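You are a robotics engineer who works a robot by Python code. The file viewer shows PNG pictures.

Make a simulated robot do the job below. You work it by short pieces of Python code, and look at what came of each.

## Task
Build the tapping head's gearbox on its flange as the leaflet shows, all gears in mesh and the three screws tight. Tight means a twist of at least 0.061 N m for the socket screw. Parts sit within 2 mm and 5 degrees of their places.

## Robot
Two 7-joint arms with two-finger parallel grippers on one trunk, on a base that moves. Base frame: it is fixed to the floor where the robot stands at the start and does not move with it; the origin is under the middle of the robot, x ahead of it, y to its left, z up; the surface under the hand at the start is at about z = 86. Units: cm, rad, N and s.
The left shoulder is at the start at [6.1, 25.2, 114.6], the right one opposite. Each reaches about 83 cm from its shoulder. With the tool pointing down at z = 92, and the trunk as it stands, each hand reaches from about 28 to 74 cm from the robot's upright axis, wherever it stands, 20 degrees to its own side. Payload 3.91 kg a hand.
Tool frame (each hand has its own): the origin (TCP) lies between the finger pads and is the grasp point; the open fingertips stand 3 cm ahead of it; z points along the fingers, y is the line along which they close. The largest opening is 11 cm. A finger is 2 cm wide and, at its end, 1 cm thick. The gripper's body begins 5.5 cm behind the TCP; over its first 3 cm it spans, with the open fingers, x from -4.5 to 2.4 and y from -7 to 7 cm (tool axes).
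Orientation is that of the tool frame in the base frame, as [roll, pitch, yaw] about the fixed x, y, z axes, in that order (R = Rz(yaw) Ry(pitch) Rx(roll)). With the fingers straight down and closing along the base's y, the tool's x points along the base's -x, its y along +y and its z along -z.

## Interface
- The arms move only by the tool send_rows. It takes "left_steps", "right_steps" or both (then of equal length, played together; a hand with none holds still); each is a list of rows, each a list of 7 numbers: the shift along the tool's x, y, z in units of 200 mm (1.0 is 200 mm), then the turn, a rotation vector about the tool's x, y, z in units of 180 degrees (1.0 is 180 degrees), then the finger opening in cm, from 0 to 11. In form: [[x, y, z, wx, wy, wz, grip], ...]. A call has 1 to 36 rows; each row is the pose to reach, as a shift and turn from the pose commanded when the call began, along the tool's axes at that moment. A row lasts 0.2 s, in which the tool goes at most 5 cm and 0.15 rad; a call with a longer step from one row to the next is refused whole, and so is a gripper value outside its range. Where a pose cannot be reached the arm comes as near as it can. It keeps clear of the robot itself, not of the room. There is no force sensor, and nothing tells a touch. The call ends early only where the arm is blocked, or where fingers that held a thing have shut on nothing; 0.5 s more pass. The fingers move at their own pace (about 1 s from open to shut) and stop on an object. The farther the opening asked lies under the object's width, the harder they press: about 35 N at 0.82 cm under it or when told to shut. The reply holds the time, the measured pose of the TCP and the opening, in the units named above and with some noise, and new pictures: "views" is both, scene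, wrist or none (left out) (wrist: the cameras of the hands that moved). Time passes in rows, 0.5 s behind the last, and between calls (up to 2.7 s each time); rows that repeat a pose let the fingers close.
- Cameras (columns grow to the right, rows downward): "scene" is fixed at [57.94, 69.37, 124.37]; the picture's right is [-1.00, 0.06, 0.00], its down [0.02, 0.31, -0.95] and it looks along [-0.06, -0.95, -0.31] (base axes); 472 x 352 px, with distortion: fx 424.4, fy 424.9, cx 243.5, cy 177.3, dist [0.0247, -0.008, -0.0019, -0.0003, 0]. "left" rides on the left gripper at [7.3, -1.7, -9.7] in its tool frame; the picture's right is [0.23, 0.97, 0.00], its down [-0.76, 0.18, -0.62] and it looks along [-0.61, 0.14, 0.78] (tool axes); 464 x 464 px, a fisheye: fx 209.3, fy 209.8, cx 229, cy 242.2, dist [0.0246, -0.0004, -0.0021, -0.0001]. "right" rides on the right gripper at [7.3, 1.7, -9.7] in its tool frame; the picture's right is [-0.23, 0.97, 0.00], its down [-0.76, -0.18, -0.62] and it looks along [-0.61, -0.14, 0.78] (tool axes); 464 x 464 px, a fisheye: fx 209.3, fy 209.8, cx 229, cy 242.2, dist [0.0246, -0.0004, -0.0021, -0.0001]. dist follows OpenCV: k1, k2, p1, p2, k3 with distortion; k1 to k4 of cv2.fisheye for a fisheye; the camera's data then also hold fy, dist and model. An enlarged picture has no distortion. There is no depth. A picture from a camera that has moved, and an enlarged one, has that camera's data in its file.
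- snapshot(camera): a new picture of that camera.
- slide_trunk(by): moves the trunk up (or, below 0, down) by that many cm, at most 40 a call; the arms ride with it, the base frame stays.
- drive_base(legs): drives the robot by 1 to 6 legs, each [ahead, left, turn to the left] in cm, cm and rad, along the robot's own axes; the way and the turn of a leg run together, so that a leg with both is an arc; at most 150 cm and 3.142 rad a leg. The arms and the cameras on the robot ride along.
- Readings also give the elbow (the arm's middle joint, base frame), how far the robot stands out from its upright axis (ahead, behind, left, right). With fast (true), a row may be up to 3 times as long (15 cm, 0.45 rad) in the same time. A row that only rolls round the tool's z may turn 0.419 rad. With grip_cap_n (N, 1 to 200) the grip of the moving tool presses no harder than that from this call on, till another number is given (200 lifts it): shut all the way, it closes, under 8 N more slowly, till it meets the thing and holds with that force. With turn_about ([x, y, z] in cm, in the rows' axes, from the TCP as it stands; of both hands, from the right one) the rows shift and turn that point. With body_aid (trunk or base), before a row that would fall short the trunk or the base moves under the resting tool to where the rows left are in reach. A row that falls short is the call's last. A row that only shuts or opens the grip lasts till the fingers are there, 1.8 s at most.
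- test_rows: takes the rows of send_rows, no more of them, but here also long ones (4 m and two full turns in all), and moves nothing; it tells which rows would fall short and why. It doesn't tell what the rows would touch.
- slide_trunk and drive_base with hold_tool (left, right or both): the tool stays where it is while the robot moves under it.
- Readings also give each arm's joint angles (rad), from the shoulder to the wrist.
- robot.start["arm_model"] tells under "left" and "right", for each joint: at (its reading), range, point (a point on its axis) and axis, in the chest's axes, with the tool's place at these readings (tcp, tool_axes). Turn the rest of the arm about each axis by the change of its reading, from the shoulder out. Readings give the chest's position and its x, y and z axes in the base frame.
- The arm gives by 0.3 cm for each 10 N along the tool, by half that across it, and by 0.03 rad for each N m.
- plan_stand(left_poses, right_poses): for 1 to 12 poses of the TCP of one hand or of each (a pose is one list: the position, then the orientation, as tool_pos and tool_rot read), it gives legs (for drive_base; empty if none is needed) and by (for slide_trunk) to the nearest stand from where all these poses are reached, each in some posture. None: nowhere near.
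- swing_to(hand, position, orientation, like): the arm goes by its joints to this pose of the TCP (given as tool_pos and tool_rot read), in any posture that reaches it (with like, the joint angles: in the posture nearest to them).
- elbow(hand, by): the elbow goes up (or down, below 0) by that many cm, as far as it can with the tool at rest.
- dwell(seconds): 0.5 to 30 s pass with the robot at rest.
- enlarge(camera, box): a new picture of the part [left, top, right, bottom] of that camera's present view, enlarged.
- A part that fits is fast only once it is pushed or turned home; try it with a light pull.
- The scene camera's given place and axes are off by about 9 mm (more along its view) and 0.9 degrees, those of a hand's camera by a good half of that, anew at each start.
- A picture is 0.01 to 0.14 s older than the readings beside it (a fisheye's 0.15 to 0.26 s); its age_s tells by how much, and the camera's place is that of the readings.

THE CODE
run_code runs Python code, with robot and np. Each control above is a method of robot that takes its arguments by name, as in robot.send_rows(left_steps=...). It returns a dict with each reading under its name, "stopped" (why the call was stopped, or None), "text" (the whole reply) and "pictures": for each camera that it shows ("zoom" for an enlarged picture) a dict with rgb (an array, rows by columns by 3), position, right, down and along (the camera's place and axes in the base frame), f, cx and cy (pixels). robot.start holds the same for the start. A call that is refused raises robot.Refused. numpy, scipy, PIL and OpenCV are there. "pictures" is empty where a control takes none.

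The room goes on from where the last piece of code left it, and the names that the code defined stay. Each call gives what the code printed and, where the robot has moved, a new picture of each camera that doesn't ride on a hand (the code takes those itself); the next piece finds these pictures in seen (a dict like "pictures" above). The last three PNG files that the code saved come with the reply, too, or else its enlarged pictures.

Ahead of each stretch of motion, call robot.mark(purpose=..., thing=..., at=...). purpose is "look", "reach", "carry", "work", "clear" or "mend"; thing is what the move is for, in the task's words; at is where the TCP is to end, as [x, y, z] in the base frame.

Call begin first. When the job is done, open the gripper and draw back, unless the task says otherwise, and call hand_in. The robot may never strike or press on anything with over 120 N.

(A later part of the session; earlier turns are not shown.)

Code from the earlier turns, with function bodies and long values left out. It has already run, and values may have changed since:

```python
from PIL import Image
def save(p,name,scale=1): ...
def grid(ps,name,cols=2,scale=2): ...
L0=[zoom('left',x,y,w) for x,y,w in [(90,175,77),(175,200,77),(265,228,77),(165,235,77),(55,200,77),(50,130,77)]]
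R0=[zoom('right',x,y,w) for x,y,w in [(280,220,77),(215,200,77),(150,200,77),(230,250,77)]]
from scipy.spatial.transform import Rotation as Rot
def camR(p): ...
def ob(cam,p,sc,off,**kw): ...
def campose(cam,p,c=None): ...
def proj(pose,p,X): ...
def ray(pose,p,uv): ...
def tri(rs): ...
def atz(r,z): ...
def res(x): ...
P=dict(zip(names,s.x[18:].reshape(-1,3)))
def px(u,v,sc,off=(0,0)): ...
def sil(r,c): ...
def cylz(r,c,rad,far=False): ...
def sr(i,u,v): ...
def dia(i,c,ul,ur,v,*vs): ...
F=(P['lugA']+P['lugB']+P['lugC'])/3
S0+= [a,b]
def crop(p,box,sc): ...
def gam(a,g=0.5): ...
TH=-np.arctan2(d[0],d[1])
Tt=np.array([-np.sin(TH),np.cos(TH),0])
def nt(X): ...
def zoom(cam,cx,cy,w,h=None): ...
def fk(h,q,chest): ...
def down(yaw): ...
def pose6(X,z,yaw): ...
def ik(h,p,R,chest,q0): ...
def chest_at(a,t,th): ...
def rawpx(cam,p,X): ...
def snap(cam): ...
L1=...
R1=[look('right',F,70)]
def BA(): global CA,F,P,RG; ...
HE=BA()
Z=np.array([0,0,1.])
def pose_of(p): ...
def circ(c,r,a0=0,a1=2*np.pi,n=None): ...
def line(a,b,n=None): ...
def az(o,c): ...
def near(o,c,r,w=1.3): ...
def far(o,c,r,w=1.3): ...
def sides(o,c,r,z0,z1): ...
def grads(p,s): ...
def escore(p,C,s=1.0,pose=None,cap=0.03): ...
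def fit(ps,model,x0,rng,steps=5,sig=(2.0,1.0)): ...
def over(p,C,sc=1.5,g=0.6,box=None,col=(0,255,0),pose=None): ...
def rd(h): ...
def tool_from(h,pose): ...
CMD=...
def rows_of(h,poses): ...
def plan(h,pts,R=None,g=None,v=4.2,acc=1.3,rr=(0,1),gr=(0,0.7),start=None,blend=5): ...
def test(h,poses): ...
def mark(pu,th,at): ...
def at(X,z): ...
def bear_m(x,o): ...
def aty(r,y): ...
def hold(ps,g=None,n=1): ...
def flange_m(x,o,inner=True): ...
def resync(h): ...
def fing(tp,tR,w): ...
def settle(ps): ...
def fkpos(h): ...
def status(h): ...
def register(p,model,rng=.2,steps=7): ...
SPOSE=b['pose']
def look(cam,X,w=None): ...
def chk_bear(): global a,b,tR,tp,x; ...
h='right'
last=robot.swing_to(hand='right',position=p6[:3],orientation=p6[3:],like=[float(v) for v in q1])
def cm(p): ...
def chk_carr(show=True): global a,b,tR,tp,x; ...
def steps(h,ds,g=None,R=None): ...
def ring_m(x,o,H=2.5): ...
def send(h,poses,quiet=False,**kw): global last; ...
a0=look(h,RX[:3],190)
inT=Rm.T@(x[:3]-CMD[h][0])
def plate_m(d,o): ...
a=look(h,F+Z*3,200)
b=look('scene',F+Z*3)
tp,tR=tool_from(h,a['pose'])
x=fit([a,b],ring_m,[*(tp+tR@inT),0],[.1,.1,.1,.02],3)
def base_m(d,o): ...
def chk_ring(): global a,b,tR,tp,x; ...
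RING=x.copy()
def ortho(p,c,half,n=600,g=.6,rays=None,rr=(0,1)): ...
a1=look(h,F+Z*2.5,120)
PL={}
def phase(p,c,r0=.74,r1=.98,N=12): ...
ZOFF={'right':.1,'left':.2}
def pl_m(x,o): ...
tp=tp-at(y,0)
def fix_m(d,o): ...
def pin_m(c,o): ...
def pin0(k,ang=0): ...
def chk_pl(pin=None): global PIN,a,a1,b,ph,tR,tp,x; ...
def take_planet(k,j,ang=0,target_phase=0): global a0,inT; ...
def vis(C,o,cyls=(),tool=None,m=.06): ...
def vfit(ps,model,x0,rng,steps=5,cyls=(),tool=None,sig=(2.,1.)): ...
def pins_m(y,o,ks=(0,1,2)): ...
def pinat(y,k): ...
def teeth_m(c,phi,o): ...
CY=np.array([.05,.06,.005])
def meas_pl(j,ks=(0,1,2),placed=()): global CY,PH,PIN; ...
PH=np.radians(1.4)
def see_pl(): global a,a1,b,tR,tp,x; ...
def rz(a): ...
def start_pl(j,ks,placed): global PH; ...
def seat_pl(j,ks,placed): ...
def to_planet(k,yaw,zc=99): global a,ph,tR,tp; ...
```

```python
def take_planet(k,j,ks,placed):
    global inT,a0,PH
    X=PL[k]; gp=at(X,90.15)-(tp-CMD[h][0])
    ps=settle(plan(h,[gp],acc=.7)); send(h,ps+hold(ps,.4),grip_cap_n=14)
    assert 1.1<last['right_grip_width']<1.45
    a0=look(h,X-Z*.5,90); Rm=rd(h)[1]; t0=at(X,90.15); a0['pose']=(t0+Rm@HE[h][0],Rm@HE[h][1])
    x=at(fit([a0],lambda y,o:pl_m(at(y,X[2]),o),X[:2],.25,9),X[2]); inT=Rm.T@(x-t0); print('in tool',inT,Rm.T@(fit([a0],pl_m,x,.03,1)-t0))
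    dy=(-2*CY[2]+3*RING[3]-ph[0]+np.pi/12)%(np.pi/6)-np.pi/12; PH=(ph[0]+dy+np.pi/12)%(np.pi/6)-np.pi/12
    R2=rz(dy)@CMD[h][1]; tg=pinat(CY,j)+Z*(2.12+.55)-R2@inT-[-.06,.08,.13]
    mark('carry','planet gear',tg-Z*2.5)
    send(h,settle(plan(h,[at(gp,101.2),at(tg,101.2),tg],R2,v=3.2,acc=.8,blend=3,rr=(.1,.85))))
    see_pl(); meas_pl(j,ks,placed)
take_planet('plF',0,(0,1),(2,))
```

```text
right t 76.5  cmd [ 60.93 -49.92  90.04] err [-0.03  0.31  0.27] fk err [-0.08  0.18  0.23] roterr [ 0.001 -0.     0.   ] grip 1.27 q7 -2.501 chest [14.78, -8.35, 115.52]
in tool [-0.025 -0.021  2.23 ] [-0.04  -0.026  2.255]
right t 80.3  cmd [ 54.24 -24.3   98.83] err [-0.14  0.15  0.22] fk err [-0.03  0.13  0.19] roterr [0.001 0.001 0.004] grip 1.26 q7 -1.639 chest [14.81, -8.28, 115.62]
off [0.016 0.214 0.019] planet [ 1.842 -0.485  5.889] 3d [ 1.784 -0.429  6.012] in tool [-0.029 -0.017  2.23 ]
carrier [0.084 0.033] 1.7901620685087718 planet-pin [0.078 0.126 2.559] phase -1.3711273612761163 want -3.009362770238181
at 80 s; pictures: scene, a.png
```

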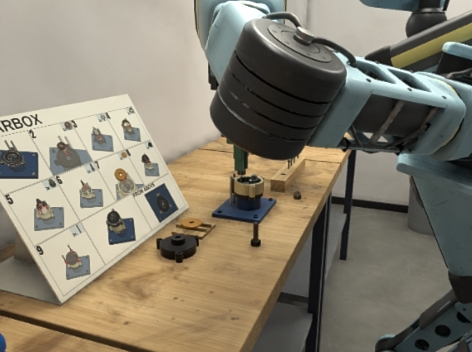

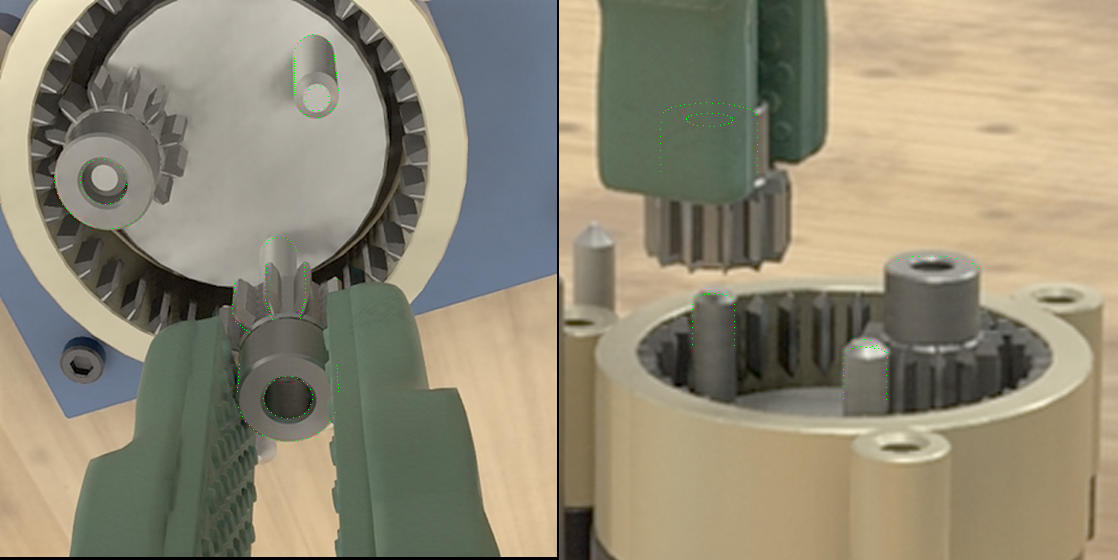

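```python
def joint_pl():
    global x
    def m(y,o):
        c=np.array(y[:3])
        if o[1]>50: return np.vstack([sides(o,c,y[3],-1.95,-1.1)]*4)
        return pl_m(c,o)
    y=fit([a1,b],m,[*x,1.01],[.1,.1,.15,.01],3); print('joint',y[:3]-x,y[3],'planet-pin',y[:3]-PIN); x=y[:3]
joint_pl()
start_pl(0,(0,1),(2,)); seat_pl(0,(1,),(2,))
```

```text
joint [-0.112  0.105  0.231] 1.007298050821233 planet-pin [-0.034  0.231  2.79 ]
right t 82.0  cmd [ 54.27 -24.52  97.61] err [-0.27  0.14  0.32] fk err [-0.02  0.15  0.33] roterr [0.004 0.002 0.005] grip 1.26 q7 -1.618 chest [14.8, -8.27, 115.62]
off [-0.026  0.096  0.242] planet [ 1.827 -0.82   4.892] 3d [ 1.852 -0.84   4.847] in tool [-0.03  -0.016  2.23 ]
carrier [ 0.169 -0.046] -0.9652306723606628 planet-pin [ 0.01  -0.051  1.562] phase -4.5133769824565935 want 2.501422711500688
right t 83.7  cmd [ 54.27 -24.52  96.24] err [-0.13  0.14  0.42] fk err [-0.13  0.12  0.34] roterr [0.005 0.002 0.007] grip 1.26 q7 -1.618 chest [14.63, -8.3, 115.64]
off [-0.12   0.221  0.257] planet [ 1.744 -0.698  3.535] 3d [ 1.866 -0.8    3.287] in tool [-0.038 -0.017  2.23 ]
carrier [0.061 0.043] -0.15559819701907887 planet-pin [ 0.025 -0.041  0.205] phase -5.845503856135757 want 0.8821577608175201
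at 84 s; pictures: scene, a.png
```

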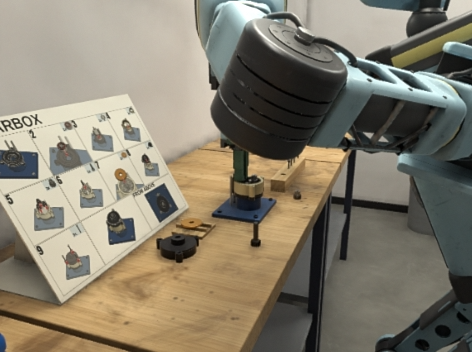

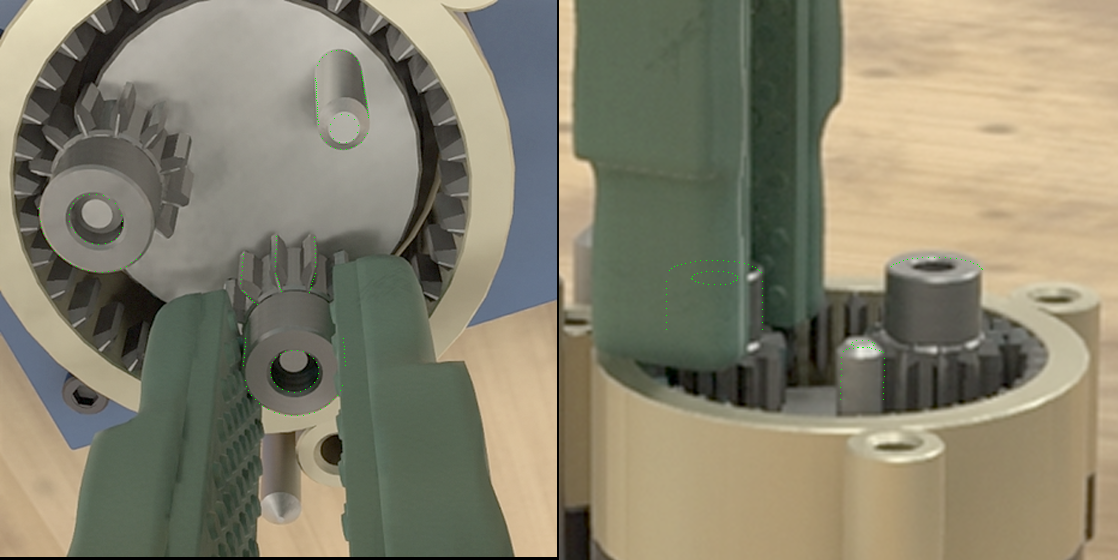

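```python
mark('clear','planet gear',CMD[h][0]); send(h,steps(h,[[0,0,0]],g=1.9),quiet=True)
to_planet('plN',np.radians(6)); im0=np.array(Image.open('a.png')); Image.fromarray(im0).save('b.png')
assert np.linalg.norm(tp-CMD[h][0])<.35 and abs(np.degrees(ph[0])-9)<4
take_planet('plN',1,(1,),(0,2)); joint_pl()
```

```text
right t 87.1  cmd [ 39.43 -31.01  92.  ] err [-0.06  0.17  0.36] fk err [0.02 0.18 0.44] roterr [0.004 0.004 0.001] grip 2.61 q7 -1.613 chest [14.83, -8.31, 115.53]
3d [ 0.22  -0.134 -0.473]
off [0.147 0.055 0.101] phase 11.084737554013454 0.41638138790157486
right t 89.2  cmd [ 39.28 -31.06  90.05] err [-0.12  0.1   0.27] fk err [0.02 0.12 0.3 ] roterr [0.006 0.004 0.   ] grip 1.29 q7 -1.614 chest [14.83, -8.31, 115.53]
in tool [-0.101  0.009  2.23 ] [-0.201 -0.018  2.39 ]
right t 92.3  cmd [ 52.23 -21.84  98.83] err [-0.13  0.23  0.18] fk err [-0.04  0.13  0.2 ] roterr [-0.     0.001  0.007] grip 1.29 q7 -1.574 chest [14.83, -8.3, 115.53]
off [-0.115  0.123  0.083] planet [-0.205  1.869  5.953] 3d [-0.114  1.803  5.782] in tool [-0.115  0.013  2.229]
carrier [0.072 0.042] 0.07310903586353663 planet-pin [-0.047  0.042  2.623] phase 1.7129465637572125 want 0.424743295052289
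joint [ 0.108 -0.073 -0.181] 1.0101524707939733 planet-pin [ 0.061 -0.032  2.442]
at 92 s; pictures: scene, b.png, a.png
```

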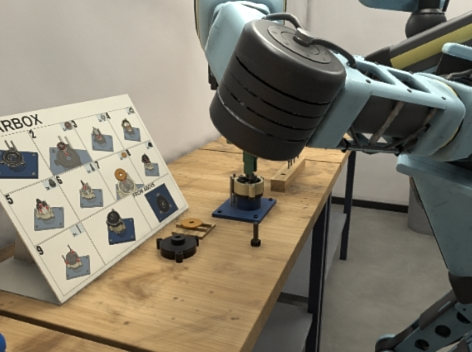

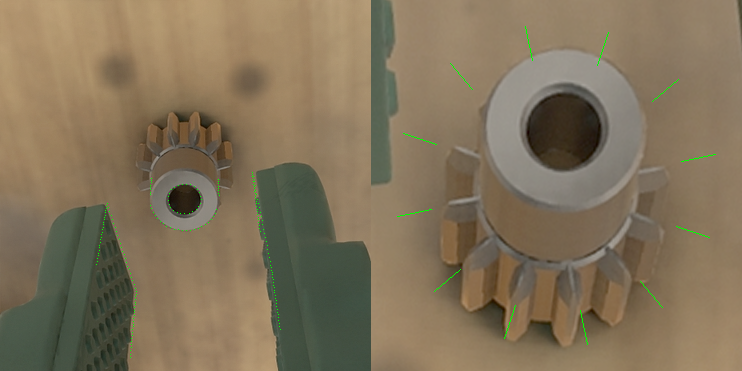

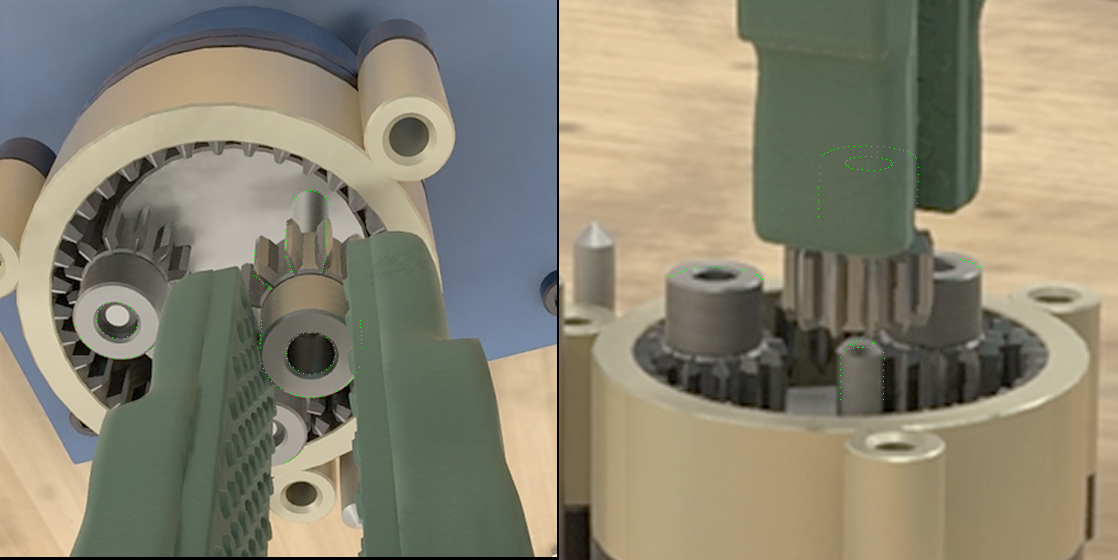

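```python
inT=tR.T@(x-tp); print(inT)
start_pl(1,(1,),(0,2)); seat_pl(1,(1,),(0,2))
```

```text
[-0.245 -0.005  2.41 ]
right t 93.6  cmd [ 52.17 -21.81  97.96] err [-0.05  0.16  0.31] fk err [0.04 0.15 0.24] roterr [-0.002  0.003  0.006] grip 1.29 q7 -1.546 chest [14.83, -8.32, 115.53]
off [-0.026  0.194  0.13 ] planet [-0.097  1.889  4.947] 3d [-0.066  1.86   4.881] in tool [-0.222 -0.013  2.41 ]
carrier [0.077 0.083] -0.8888779234130825 planet-pin [0.027 0.017 1.617] phase 1.4274194365312298 want 2.348717213605527
right t 95.4  cmd [ 52.17 -21.81  96.53] err [-0.04  0.03  0.24] fk err [-0.    0.16  0.21] roterr [-0.     0.003  0.008] grip 1.29 q7 -1.545 chest [14.83, -8.31, 115.53]
off [-0.08   0.09   0.155] planet [-0.144  1.79   3.545] 3d [-0.028  1.691  3.315] in tool [-0.228 -0.013  2.41 ]
carrier [0.041 0.029] -0.07515105756783952 planet-pin [ 0.041 -0.025  0.215] phase -1.3371019249749923 want 0.7212634819150413
at 95 s; pictures: scene, a.png
```

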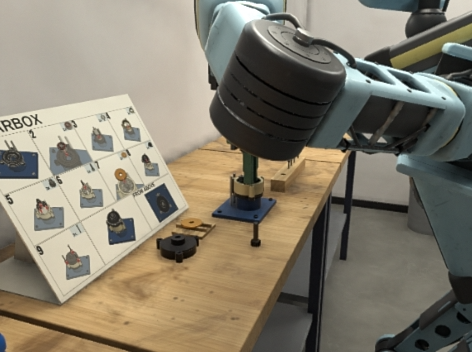

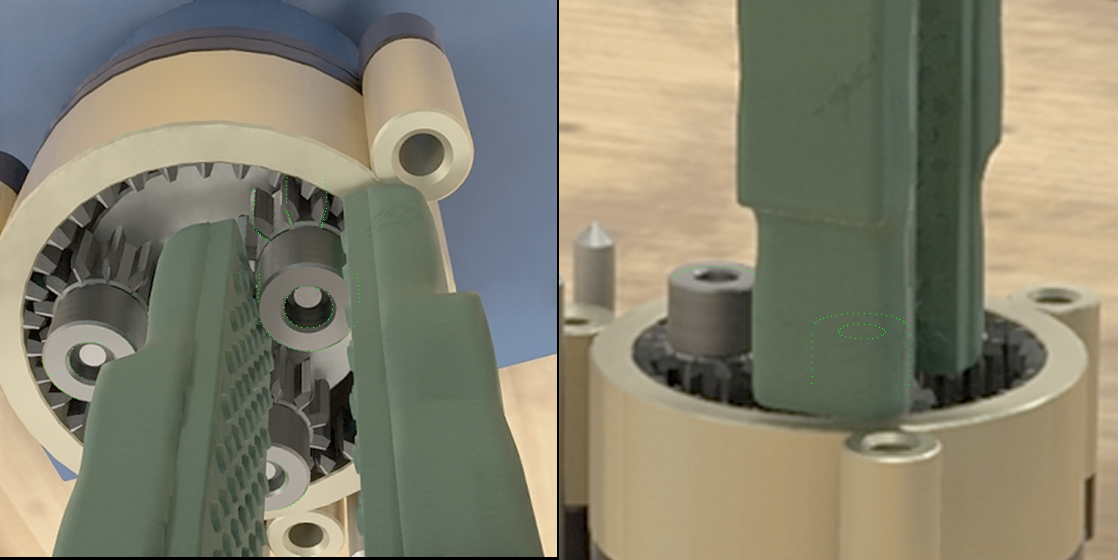

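```python
def send2(pl,pr,**kw):
    global last
    n=max(len(pl),len(pr)); pl=pl+hold(pl,n=n-len(pl)); pr=pr+hold(pr,n=n-len(pr)); A=dict(left_steps=rows_of('left',pl),right_steps=rows_of('right',pr))
    t=robot.test_rows(**A)['text']
    if 'short' in t: raise RuntimeError('not sent: '+t)
    last=robot.send_rows(**A,views='none',**kw); CMD['left']=list(pl[-1]); CMD['right']=list(pr[-1]); status('left'); status('right')
    if last['stopped'] or 'out of reach' in last['text']:
        resync('left');resync('right'); raise RuntimeError(last['text'])
mark('clear','planet gear',CMD[h][0]); send(h,steps(h,[[0,0,0]],g=1.8),quiet=True)
def sun_m(x,o): c=np.array(x[:3]); return np.vstack([circ(c,.35),far(o,c-Z*.15,.495),sides(o,c,.495,-3.5,-.2),near(o,c-Z*3.7,.495)])
S0[4]['pose']=SPOSE; SX=fit([S0[4],L0[1]],sun_m,P['sun'],.06); ps_=phase(L0[1],at(SX,86.99)); print(SX,np.degrees(ps_[0]),ps_[1])
mark('reach','sun gear',at(SX,91.4))
pr=plan('right',[at(CMD['right'][0],102),at(P['s1'],102)],down(TH),2.0,blend=4,rr=(.2,1),gr=(.3,.6))
pl=[tuple(CMD['left'])]*3+settle(plan('left',[at(SX,102),at(SX,94.8)],down(TH+.003),2.6,v=3.5,acc=1))
send2(pl,pr); h='left'
a=look(h,SX-Z*2,90); b=look('scene',SX); o,R=pose_of(a); o=at(o,CMD[h][0][2]+ZOFF[h]+(rd(h)[1]@HE[h][0])[2]); a['pose']=(o,R)
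d=fit([a],lambda d,o:sun_m(SX+at(d,0),o),[0,0],.3,11); a['pose']=(o-at(d,0),R); print('3d',fit([a],sun_m,SX,.03,1)-SX)
tp,tR=tool_from(h,a['pose']); ph=phase(a,at(SX,86.99)); print('off',tp-CMD[h][0],'phase',np.degrees(ph[0]),ph[1])
grid([over(a,np.vstack([sun_m(SX,a['pose'][0]),fing(tp,tR,2.6)]),1,.6),ortho(a,at(SX,86.99),1.6,464,.5,rays=ph[0]+np.radians(np.arange(0,360,30)),rr=(1.1,1.4)),over(b,np.vstack([sun_m(SX,SPOSE[0]),fing(tp,tR,2.6)]),1.3,.6,(60,0,410,351))],'a.png',3,1)
```

```text
[52.128 -5.152 90.808] 1.726469166167561 0.3886131529170204
left t 99.0  cmd [52.13 -5.15 94.8 ] err [0.06 0.   0.24] fk err [0.12 0.   0.21] roterr [-0.003 -0.001  0.001] grip 2.65 q7 -1.679 chest [14.84, -8.31, 115.5]
right t 99.0  cmd [ 39.42 -46.9  102.  ] err [0.1  0.13 0.05] fk err [0.18 0.06 0.12] roterr [ 0.004 -0.003 -0.001] grip 2.09 q7 -2.037 chest [14.84, -8.31, 115.5]
3d [-0.034  0.004  0.064]
off [ 0.162 -0.1    0.192] phase 5.247763578397674 0.23133054361104607
at 99 s; pictures: scene, a.png
```

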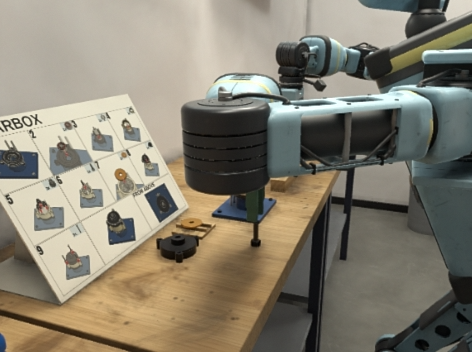

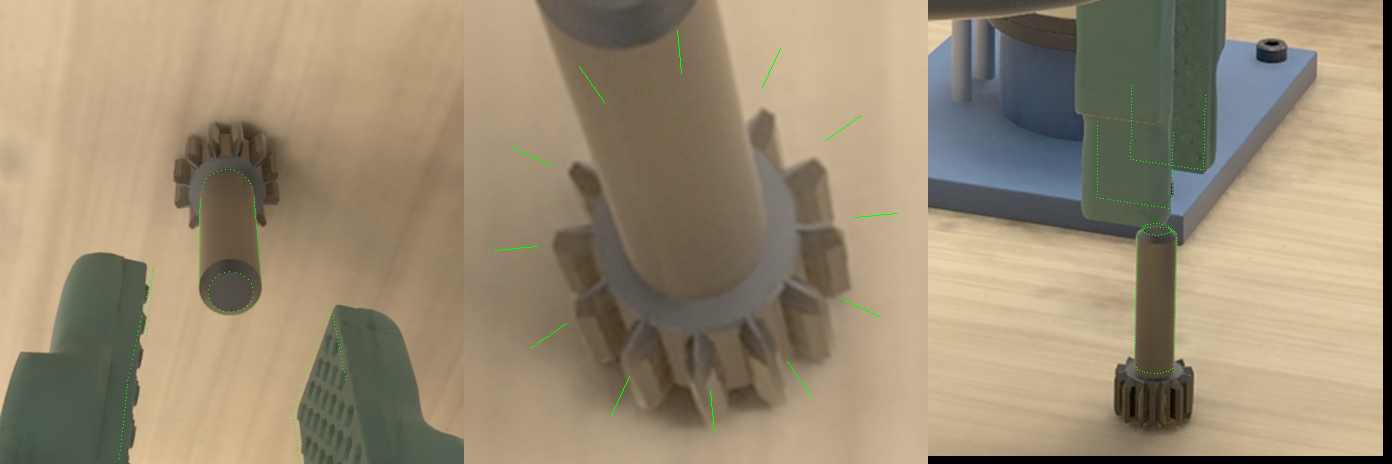

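```python
y,m2=vfit([a],lambda y,o:teeth_m(at(SX,87.0),y[0],o),[.026],.08,9,[(SX,.52,-3.7,0),(SX,.93,-5,-4)]); PH=y[0]; print(np.degrees(PH))
gp=at(SX,91.45)-(tp-CMD[h][0])
ps=settle(plan(h,[gp],g=2.0,acc=.7)); send(h,ps+hold(ps,.1),grip_cap_n=14)
assert .8<last['left_grip_width']<1.15
a0=look(h,SX-Z*2,120); Rm=rd(h)[1]; t0=at(SX,91.45); a0['pose']=(t0+Rm@HE[h][0],Rm@HE[h][1])
x=at(fit([a0],lambda y,o:sun_m(at(y,SX[2]),o),SX[:2],.25,9),SX[2]); inT=Rm.T@(x-t0); print('in tool',inT,Rm.T@(fit([a0],sun_m,x,.03,1)-t0))
dy=np.pi/12+4*CY[2]-3*RING[3]-PH; PH+=dy; R2=rz(dy)@CMD[h][1]; tg=F+[CY[0],CY[1],5+3.95]-R2@inT-[.06,-.15,.2]
mark('carry','sun gear',tg-Z*2.6)
send(h,settle(plan(h,[at(gp,102),at(tg,102),tg],R2,v=3.2,acc=.8,blend=3,rr=(.1,.85))))
def pls_m(y,o): return np.vstack([pl_m(pinat(y,k)+Z*y[3],o) for k in range(3)])
def see_sun():
    global a,a1,b,x,tp,tR,CY,PH,HUB
    a=look(h,F+Z*1.5,220); b=look('scene',F+Z*3); register(a,fix_m); tp,tR=tool_from(h,a['pose'])
    a1=look(h,(tp-Z*3.5)*.6+.4*(F+Z*3),125); a1['pose']=a['pose']; c=tp+tR@inT; T_=(tp,tR,last[h+'_grip_width'])
    def m(y,o):
        if o[1]>50:
            return np.vstack([sides(o,y[:3],1.01,-4.8,-4.0),sides(o,y[:3],.495,-3.6,-2.6),near(o,y[:3]-Z*3.75,.495)]*3)
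        return sun_m(y,o)
    x,m0=vfit([a1,b],m,c,.1,3,[(pinat(CY,k),.7,-.8,.15) for k in range(3)],T_)
    cy=[(x,.55,-3.8,.05),(x,1.08,-5,-3.7)]
    y,m1=vfit([a1,b],pls_m,[*CY,.12],[.06,.06,.04,.05],3,cy,T_); CY=y[:3]; HUB=3.33+y[3]
    print('off',tp-CMD[h][0],'sun',x-F,'in tool',tR.T@(x-tp),'carrier',CY[:2],np.degrees(CY[2]),'hub',HUB)
    C=[];phs=[]
    for k in(1,2):
        c=pinat(CY,k)+Z*y[3]; q,m2=vfit([a1],lambda y,o:teeth_m(c-Z*.92,y[0],o),[-2*CY[2]],.15,11,cy+[(c,.68,-2.1,0),(c,.95,-2.1,-1.1)],T_); C.append(m2(a1)); phs.append(q[0])
    q,m2=vfit([a1],lambda y,o:teeth_m(x-Z*3.8,y[0],o),[PH],.08,9,[(x,.52,-3.7,0),(x,.93,-5,-4)],T_); C.append(m2(a1))
    print('planet phases',np.degrees(phs),'sun phase',np.degrees(q),np.degrees(PH),'want',np.degrees(np.pi/12+2*CY[2]-np.array(phs)))
    grid([over(a1,np.vstack([m0(a1),m1(a1)]+C),1.5,.6),over(b,np.vstack([m0(b),m1(b)]),2.8,.6,(115,30,360,275))],'a.png',2,1)
see_sun()
```

```text
-0.05729577951308247
left t 101.3  cmd [51.97 -5.05 91.26] err [ 0.03 -0.12  0.2 ] fk err [ 0.11 -0.2   0.24] roterr [-0.001 -0.001  0.001] grip 0.92 q7 -1.676 chest [14.83, -8.31, 115.52]
in tool [0.008 0.121 0.642] [-0.025  0.131  0.687]
left t 104.4  cmd [ 52.4  -23.57 100.12] err [-0.2  -0.05  0.3 ] fk err [-0.05 -0.11  0.39] roterr [ 0.004  0.001 -0.004] grip 0.91 q7 -1.417 chest [14.7, -8.23, 115.85]
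off [-0.04  -0.185  0.147] sun [ 0.007 -0.102  8.836] in tool [-0.071  0.032  0.704] carrier [0.052 0.042] -0.11575105533890129 hub 3.4030656976994984
planet phases [-3.69  -0.279] sun phase [12.653] 14.12843440294928 want [18.458 15.047]
at 104 s; pictures: scene, a.png
```

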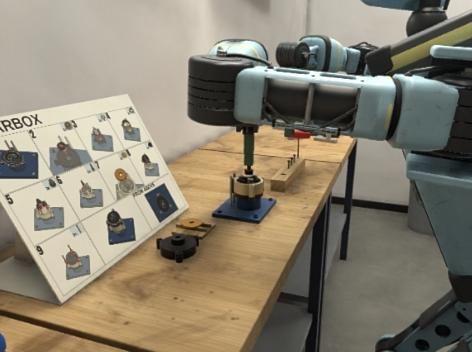

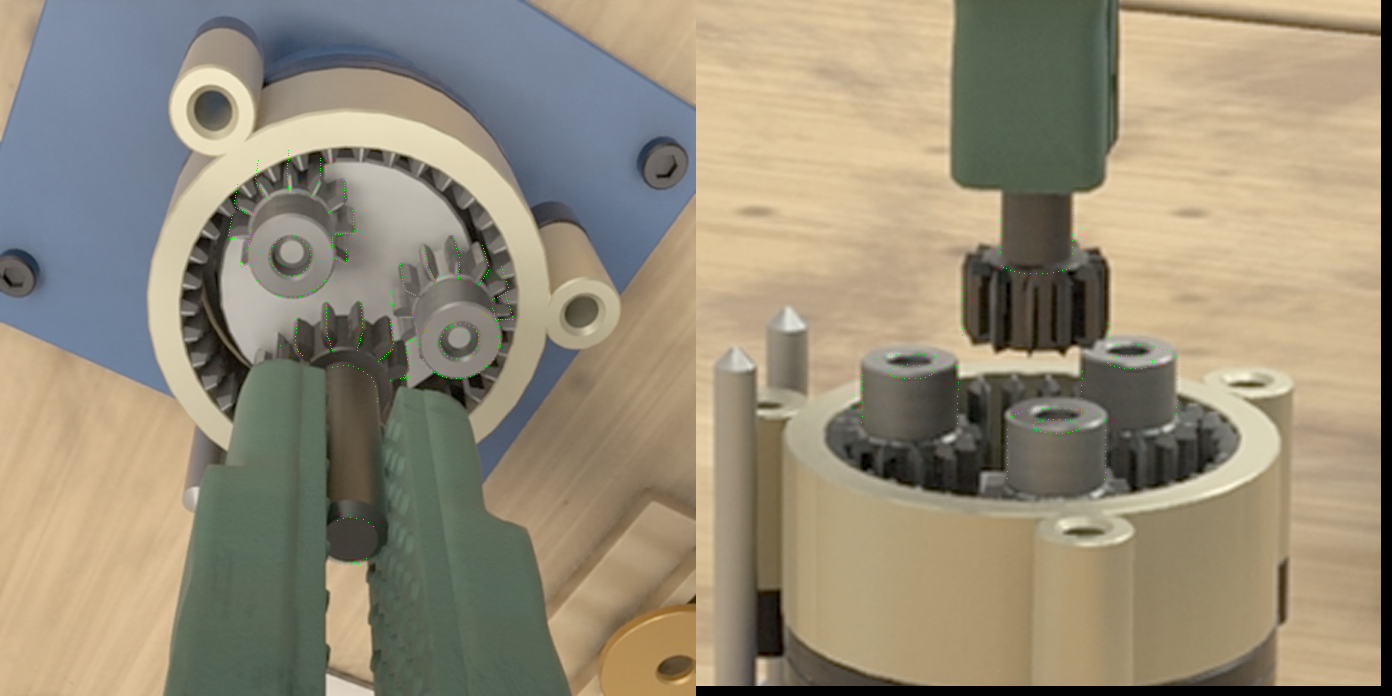

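```python
inT=np.array([-.06,0,.70]); c0=CMD[h][0]+[.045,.15,0]; PH=np.radians(16)
send(h,settle(plan(h,[c0-Z*.15,c0-Z*1.15],rz(np.radians(3))@CMD[h][1],acc=.25,v=.3,rr=(0,.3),blend=.1))); see_sun()
e=np.r_[CY[:2],0]-at(x-F,0); print(e)
if np.linalg.norm(e)<.13:
    c0=CMD[h][0]+e*.7; dz=x[2]-F[2]-6.37
    send(h,settle(plan(h,[c0-Z*.05,c0-Z*dz],acc=.12,v=.25,blend=.05))); see_sun()
```

```text
left t 105.9  cmd [ 52.44 -23.42  98.97] err [0.05 0.05 0.33] fk err [0.09 0.02 0.38] roterr [-0.001  0.    -0.005] grip 0.91 q7 -1.365 chest [14.7, -8.22, 115.85]
off [ 0.062 -0.105  0.228] sun [0.166 0.116 7.75 ] in tool [-0.086  0.024  0.72 ] carrier [0.046 0.055] 0.015636707936323657 hub 3.406136401254934
planet phases [-3.254 -3.375] sun phase [19.481] 16.0 want [18.285 18.406]
[-0.12  -0.061  0.   ]
at 106 s; pictures: scene, a.png
```

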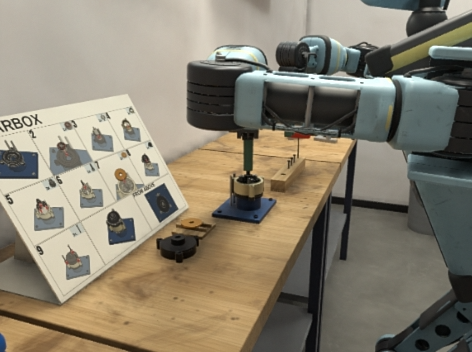

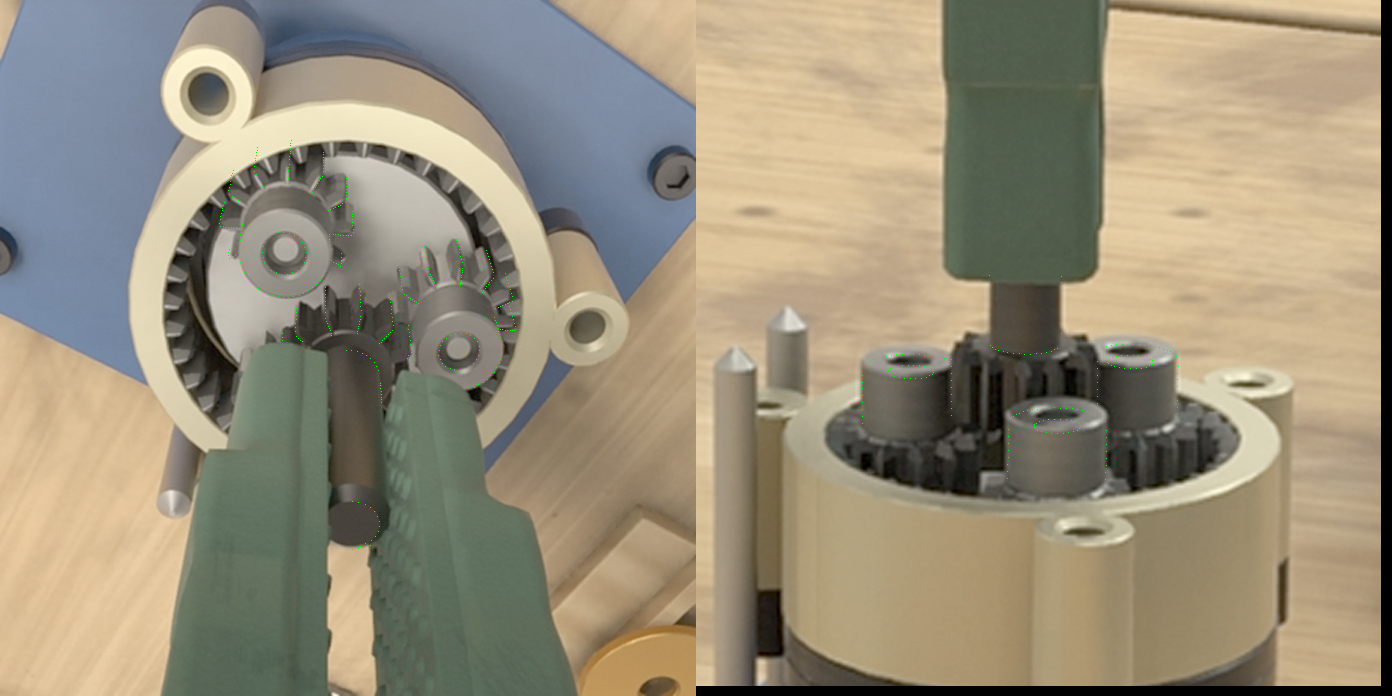

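```python
c0=CMD[h][0]+[-.11,-.045,0]; dz=x[2]-F[2]-6.35
send(h,settle(plan(h,[c0-Z*.04,c0-Z*dz],acc=.12,v=.25,blend=.05))); see_sun()
```

```text
left t 108.0  cmd [ 52.33 -23.46  97.57] err [-0.01 -0.16  0.17] fk err [-0.12 -0.05  0.26] roterr [-0.001  0.    -0.005] grip 0.91 q7 -1.358 chest [14.7, -8.23, 115.85]
off [-0.044 -0.182  0.098] sun [-0.037 -0.003  6.206] in tool [-0.098  0.026  0.734] carrier [0.003 0.037] 1.0842169097075578 hub 3.4482338803303323
planet phases [-3.028 -3.619] sun phase [12.978] 16.0 want [20.196 20.787]
at 108 s; pictures: scene, a.png
```

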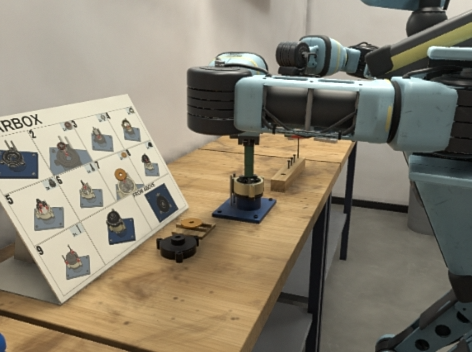

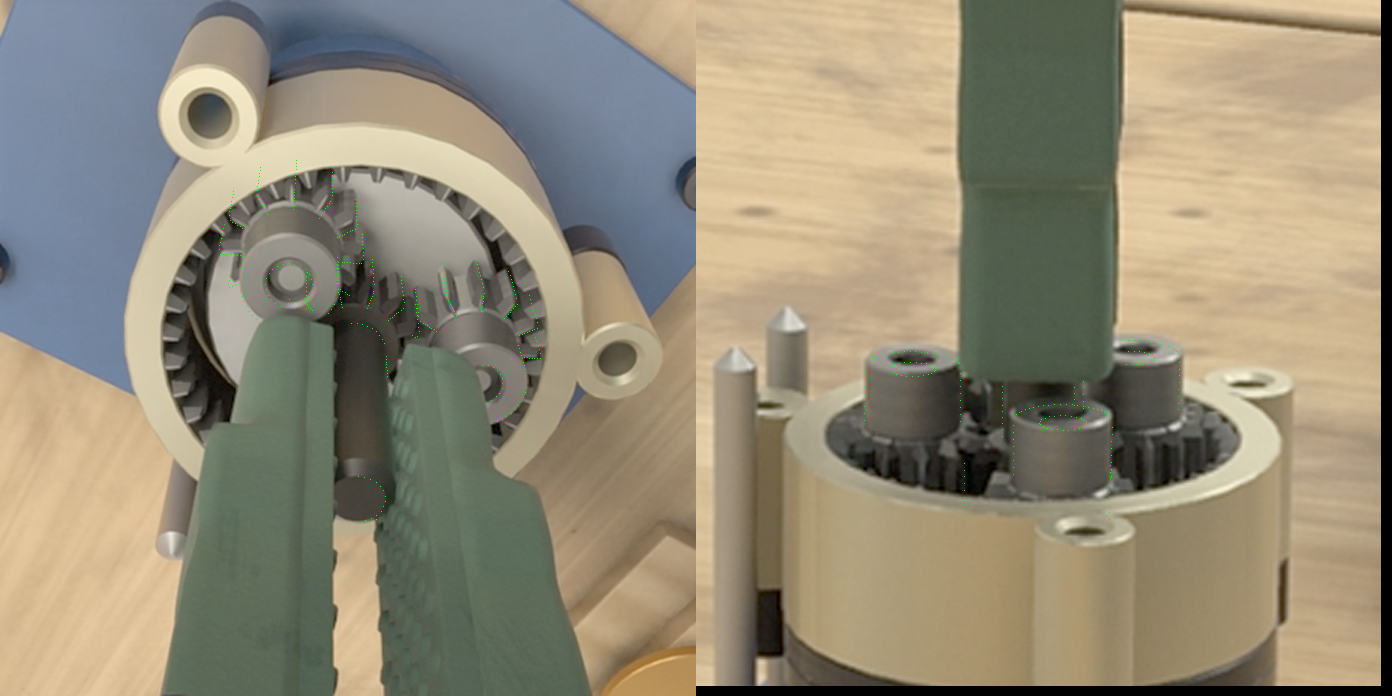

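```python
mark('clear','sun gear',CMD[h][0]); send(h,steps(h,[[0,0,0]],g=1.8),quiet=True)
for p in S0: p['pose']=SPOSE
R0[4]['pose']=R0[0]['pose']
def wash_m(x,o,r=None,rb=None):
    c=np.array(x[:3]); return np.vstack([circ(c,r or rW),circ(c-Z*.08,rb or rWb)])
wp=[S0[3],L1[1],R1[0],R0[4]]
y=fit(wp,lambda y,o:wash_m(y,o,y[3],y[4]),[*P['wash'],2.24,.55],[.05,.05,.08,.03,.04],3); WX=y[:3]; rW,rWb=y[3:]; print(y,fit(wp,lambda q,o:near(o,WX+Z*q[0],rW,1),[-.38],.12,9))
mark('reach','washer',at(WX,90.05))
send(h,settle(plan(h,[at(CMD[h][0],103),at(WX,101),at(WX,92.3)],down(TH+.003),5.8,rr=(.2,.9),gr=(.2,.6),blend=3,v=3.6,acc=1.1)))
a=look(h,WX,140); b=look('scene',WX+Z); print(register(a,lambda d,o:wash_m(WX+d,o))); tp,tR=tool_from(h,a['pose']); print('off',tp-CMD[h][0])
C=np.vstack([wash_m(WX,None),fing(tp,tR,5.8)])
grid([over(a,C,1,.8),over(b,C,1.3,.8,(60,0,410,351))],'a.png',2,1)
```

```text
[ 65.207 -12.523  87.765   2.266   0.547] [-0.325]
left t 111.7  cmd [ 65.21 -12.52  92.3 ] err [-0.06 -0.17  0.01] fk err [-0.08 -0.28  0.15] roterr [-0.003  0.001 -0.003] grip 5.79 q7 -2.058 chest [14.55, -8.39, 115.81]
[-0.119  0.072  0.017]
off [ 0.135 -0.326  0.032]
at 112 s; pictures: scene, a.png
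```

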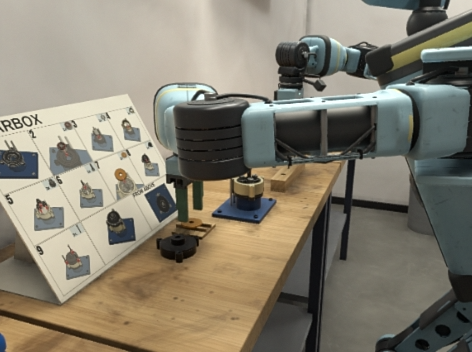

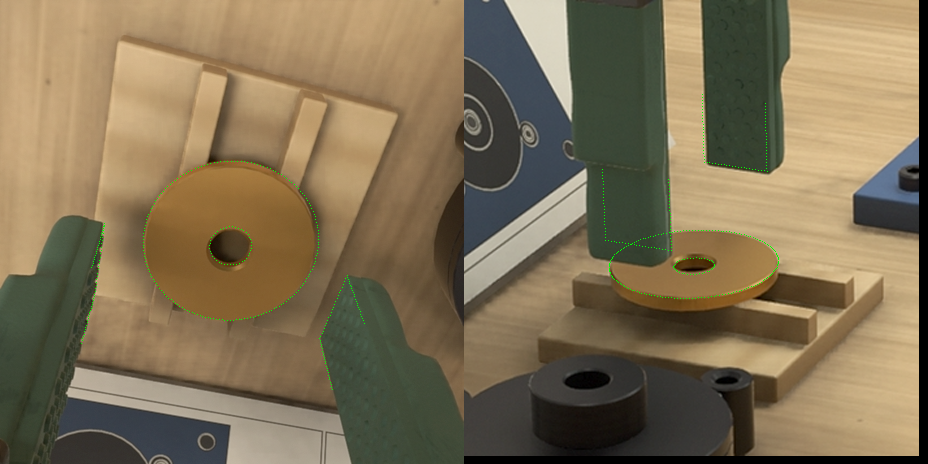

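```python
gp=at(WX,90.0)-(tp-CMD[h][0])*np.array([1,1,1])-Z*.03
ps=settle(plan(h,[gp],g=5.4,acc=.7)); send(h,ps+hold(ps,3.6),grip_cap_n=14)
assert 4.25<last['left_grip_width']<4.65
a0=look(h,WX,140); Rm=rd(h)[1]; t0=at(WX,90.0); a0['pose']=(t0+Rm@HE[h][0],Rm@HE[h][1])
y=fit([a0],lambda y,o:wash_m(at(y,WX[2]),o,y[2],y[3]),[*WX[:2],2.24,.54],[.2,.2,.03,.03],5); x=at(y,WX[2]); rW,rWb=y[2:]; inT=Rm.T@(x-t0); print('in tool',inT,y)
tg=F+[0,.03,7.15]-CMD[h][1]@inT-[.05,-.15,.15]
mark('carry','washer',tg-Z*3.1)
send(h,settle(plan(h,[at(gp,101.8),at(tg,101.8),tg],v=3.2,acc=.8,blend=3)))
def shaft_m(y,o): c=F+[y[0],y[1],y[2]]; return np.vstack([circ(c,.35),far(o,c-Z*.15,.495),sides(o,c,.495,-2.7 if o[1]>50 else -3.6,-.2)])
SH=np.array([0,.03,6.3])
def see_wash():
    global a,a1,b,x,tp,tR,SH
    a=look(h,F+Z*1.5,220); b=look('scene',F+Z*4); register(a,fix_m); tp,tR=tool_from(h,a['pose'])
    a1=look(h,tp-Z*3.2,140); a1['pose']=a['pose']; c=tp+tR@inT; T_=(tp,tR,last[h+'_grip_width'])
    x,m0=vfit([a1,b],wash_m,c,.1,3,[],T_)
    q,m1=vfit([a1,b],lambda y,o:shaft_m([*y,6.3],o),SH[:2],.06,5,[(x,2.33,-.45,.05)],T_)
    print('off',tp-CMD[h][0],'washer',x-F,'in tool',tR.T@(x-tp),'shaft',q)
    grid([over(a1,np.vstack([m0(a1),m1(a1)]),1.3,.6),over(b,np.vstack([m0(b),m1(b)]),2.5,.6,(115,40,360,285))],'a.png',2,1)
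see_wash()
```

```text
left t 113.9  cmd [ 65.07 -12.2   89.94] err [ 0.1  -0.2   0.18] fk err [ 0.16 -0.11  0.31] roterr [-0.003  0.001 -0.003] grip 4.45 q7 -2.054 chest [14.85, -8.25, 115.51]
in tool [ 0.111 -0.052  2.235] [ 65.082 -12.536   2.266   0.471]
left t 117.0  cmd [ 52.5  -23.44  99.97] err [-0.02 -0.2   0.26] fk err [ 0.03 -0.23  0.28] roterr [-0.003  0.001 -0.003] grip 4.4 q7 -1.667 chest [14.69, -8.31, 115.74]
off [ 0.009 -0.243  0.183] washer [-0.013 -0.059  7.132] in tool [ 0.085 -0.032  2.286] shaft [-0.058  0.023]
at 117 s; pictures: scene, a.png
```

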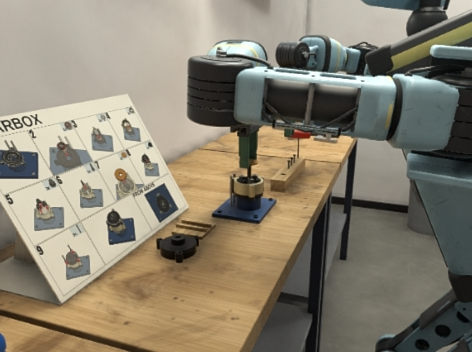

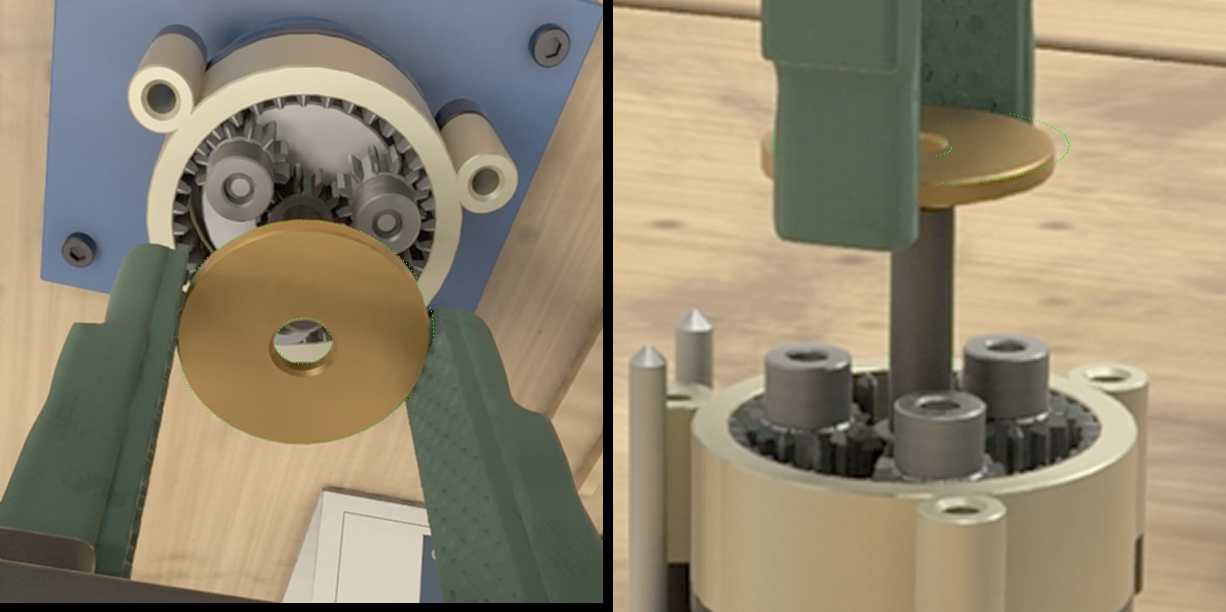

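```python
def wash_m(x,o,r=2.25,t=.37):
    c=np.array(x[:3]); C=[far(o,c-Z*.01,r-.01,1.5),near(o,c-Z*t,r-.01,1.5),near(o,c-Z*.08,.54,1.0)]
    C+=[sides(o,c,r,-t,-.03)]*6 if o[1]>50 else [far(o,c-Z*(t-.08),.54,1.0)]
    C=np.vstack(C)
    if len(x)>3: Q=Rot.from_rotvec(Tt*x[3]).as_matrix(); C=np.c_[(C[:,:3]-c)@Q.T+c,C[:,3:]@Q.T]
    return C
T_=(tp,tR,4.45); y,m0=vfit([a1,b],wash_m,[*(x+[.15,-.05,0]),0],[.1,.1,.1,.03],3,[],T_); x=y[:3]; inT=tR.T@(x-tp); print(x-F,y[3],inT)
grid([over(a1,m0(a1),1.3,.6,(100,130,370,370)),over(b,m0(b),2.5,.6,(160,60,310,185))],'a.png',2,1)
```

```text
[ 0.131 -0.078  7.07 ] 0.03085588328577242 [-0.055  0.007  2.348]
at 117 s; pictures: a.png
```

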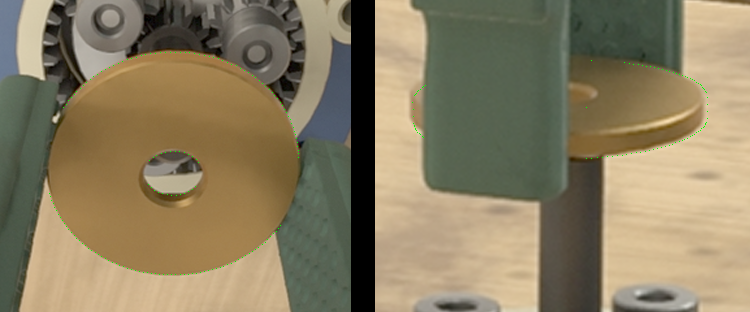

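```python
c0=CMD[h][0]+[-.2,.08,0]
send(h,settle(plan(h,[c0-Z*.12,c0-Z*1.0],acc=.2,v=.28,blend=.1))); see_wash()
if x[2]-F[2]<6.25 and np.linalg.norm((x-F)[:2])<.2:
    send(h,settle(plan(h,[CMD[h][0]-at(x-F-[0,.02,0],0)*.6-Z*(x[2]-F[2]-4.12)],acc=.3,v=.6))); see_wash()
```

```text
left t 118.5  cmd [ 52.3  -23.36  98.97] err [ 0.01 -0.13  0.28] fk err [-0.   -0.15  0.15] roterr [-0.003  0.001 -0.002] grip 4.4 q7 -1.656 chest [14.69, -8.31, 115.74]
off [ 0.012 -0.183  0.11 ] washer [-0.086  0.064  6.018] in tool [-0.039 -0.001  2.327] shaft [-0.051  0.033]
left t 120.0  cmd [ 52.35 -23.38  97.07] err [ 0.03 -0.06  0.45] fk err [ 0.02 -0.13  0.41] roterr [-0.001  0.001 -0.003] grip 4.4 q7 -1.658 chest [14.67, -8.3, 115.74]
off [-0.    -0.12   0.301] washer [-0.007  0.099  4.218] in tool [-0.075  0.012  2.42 ] shaft [-0.03   0.067]
at 120 s; pictures: scene, a.png
```

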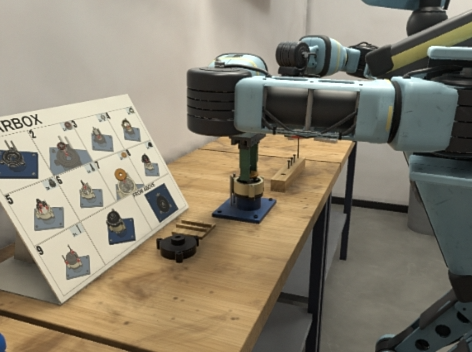

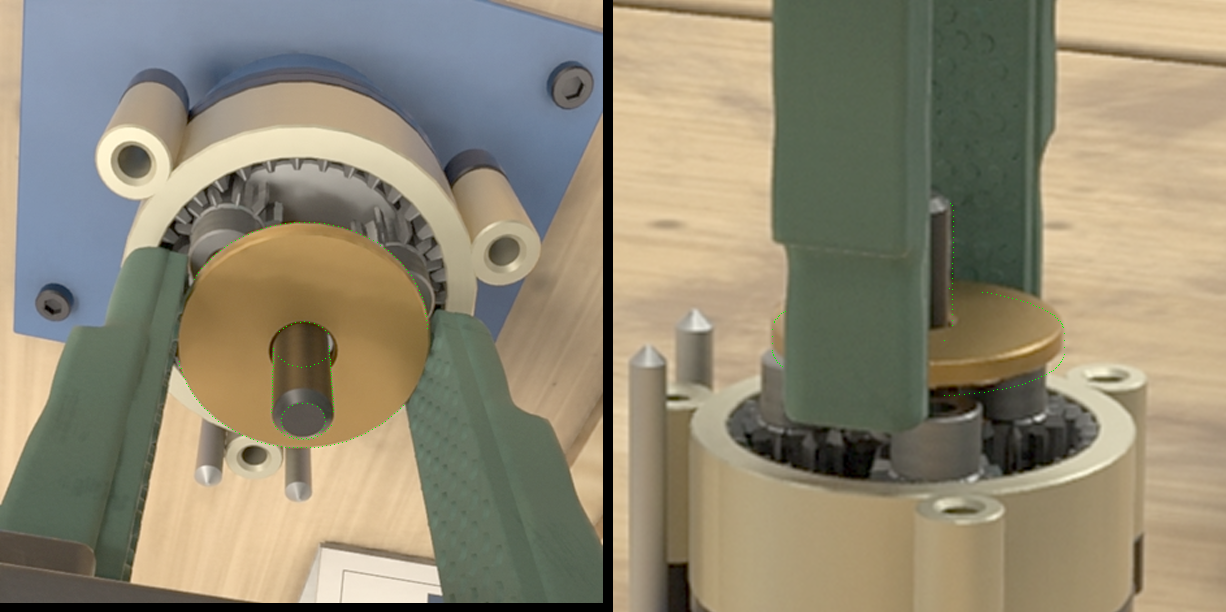

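```python
mark('clear','washer',CMD[h][0]-Z*.1); ps=steps(h,[[0,-.03,-.1]]); send(h,ps+hold(ps,5.3),quiet=True)
b0=look('scene',F+Z*4)
def cov_m(x,o):
    c=np.array(x[:3]); C=[circ(c,3.38),circ(c+Z*1.22,1.38),sides(o,c,3.41,-1.7,-.1)]
    for k in range(3):
        t=TH+x[3]+k*2*np.pi/3; l=c+4*np.array([np.cos(t),np.sin(t),0]); C+=[circ(l,.64),circ(l-Z*.09,.28),sides(o,l,.655,-1.7,-.1)]
    C=np.vstack(C); return C
cp=[S0[3],L0[3],L1[1]]; c=at(P['cov'],87.62)
CV,m0=vfit(cp,cov_m,[*c,0],[.06,.06,.06,.02],3,[(c,3.3,-1.8,-.08),(c,1.33,0,1.15)]); print(CV,np.degrees(CV[3]))
mark('reach','cover',at(CV,90.8))
send(h,settle(plan(h,[at(CMD[h][0],103),at(CV,101),at(CV,93.3)],down(TH+.003),4.2,rr=(.2,.9),gr=(.3,.6),blend=3,v=3.6,acc=1.1)))
a=look(h,CV[:3],190); b=look('scene',F+Z*4)
o,R=pose_of(a); y,m0=vfit([a],lambda d,o:cov_m(CV+np.r_[d,0],o),[0,0,0],.2,7,[(c,3.3,-1.8,-.08),(c,1.33,0,1.15)],(CMD[h][0],CMD[h][1],4.2)); a['pose']=(o-y,R)
tp,tR=tool_from(h,a['pose']); print(y,'off',tp-CMD[h][0])
y=fit([b],lambda y,o:wash_m(F+[y[0],.04,y[1]],o),[0,3.82],.12); print('washer',y)
grid([over(a,np.vstack([cov_m(CV,a['pose'][0]),fing(tp,tR,4.2)]),1.2,.5),over(b,None,2.3,.6,(115,60,360,300))],'a.png',2,1)
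```

```text
[67.108 -3.136 87.693  0.007] 0.3921169151310286
left t 124.2  cmd [67.11 -3.14 93.3 ] err [ 0.   -0.17  0.25] fk err [ 0.03 -0.14  0.3 ] roterr [-0.004  0.004 -0.003] grip 4.24 q7 -2.189 chest [14.78, -8.22, 115.69]
[-0.01  -0.135  0.178] off [ 0.113 -0.091  0.079]
washer [0.065 3.874]
at 124 s; pictures: scene, a.png
```

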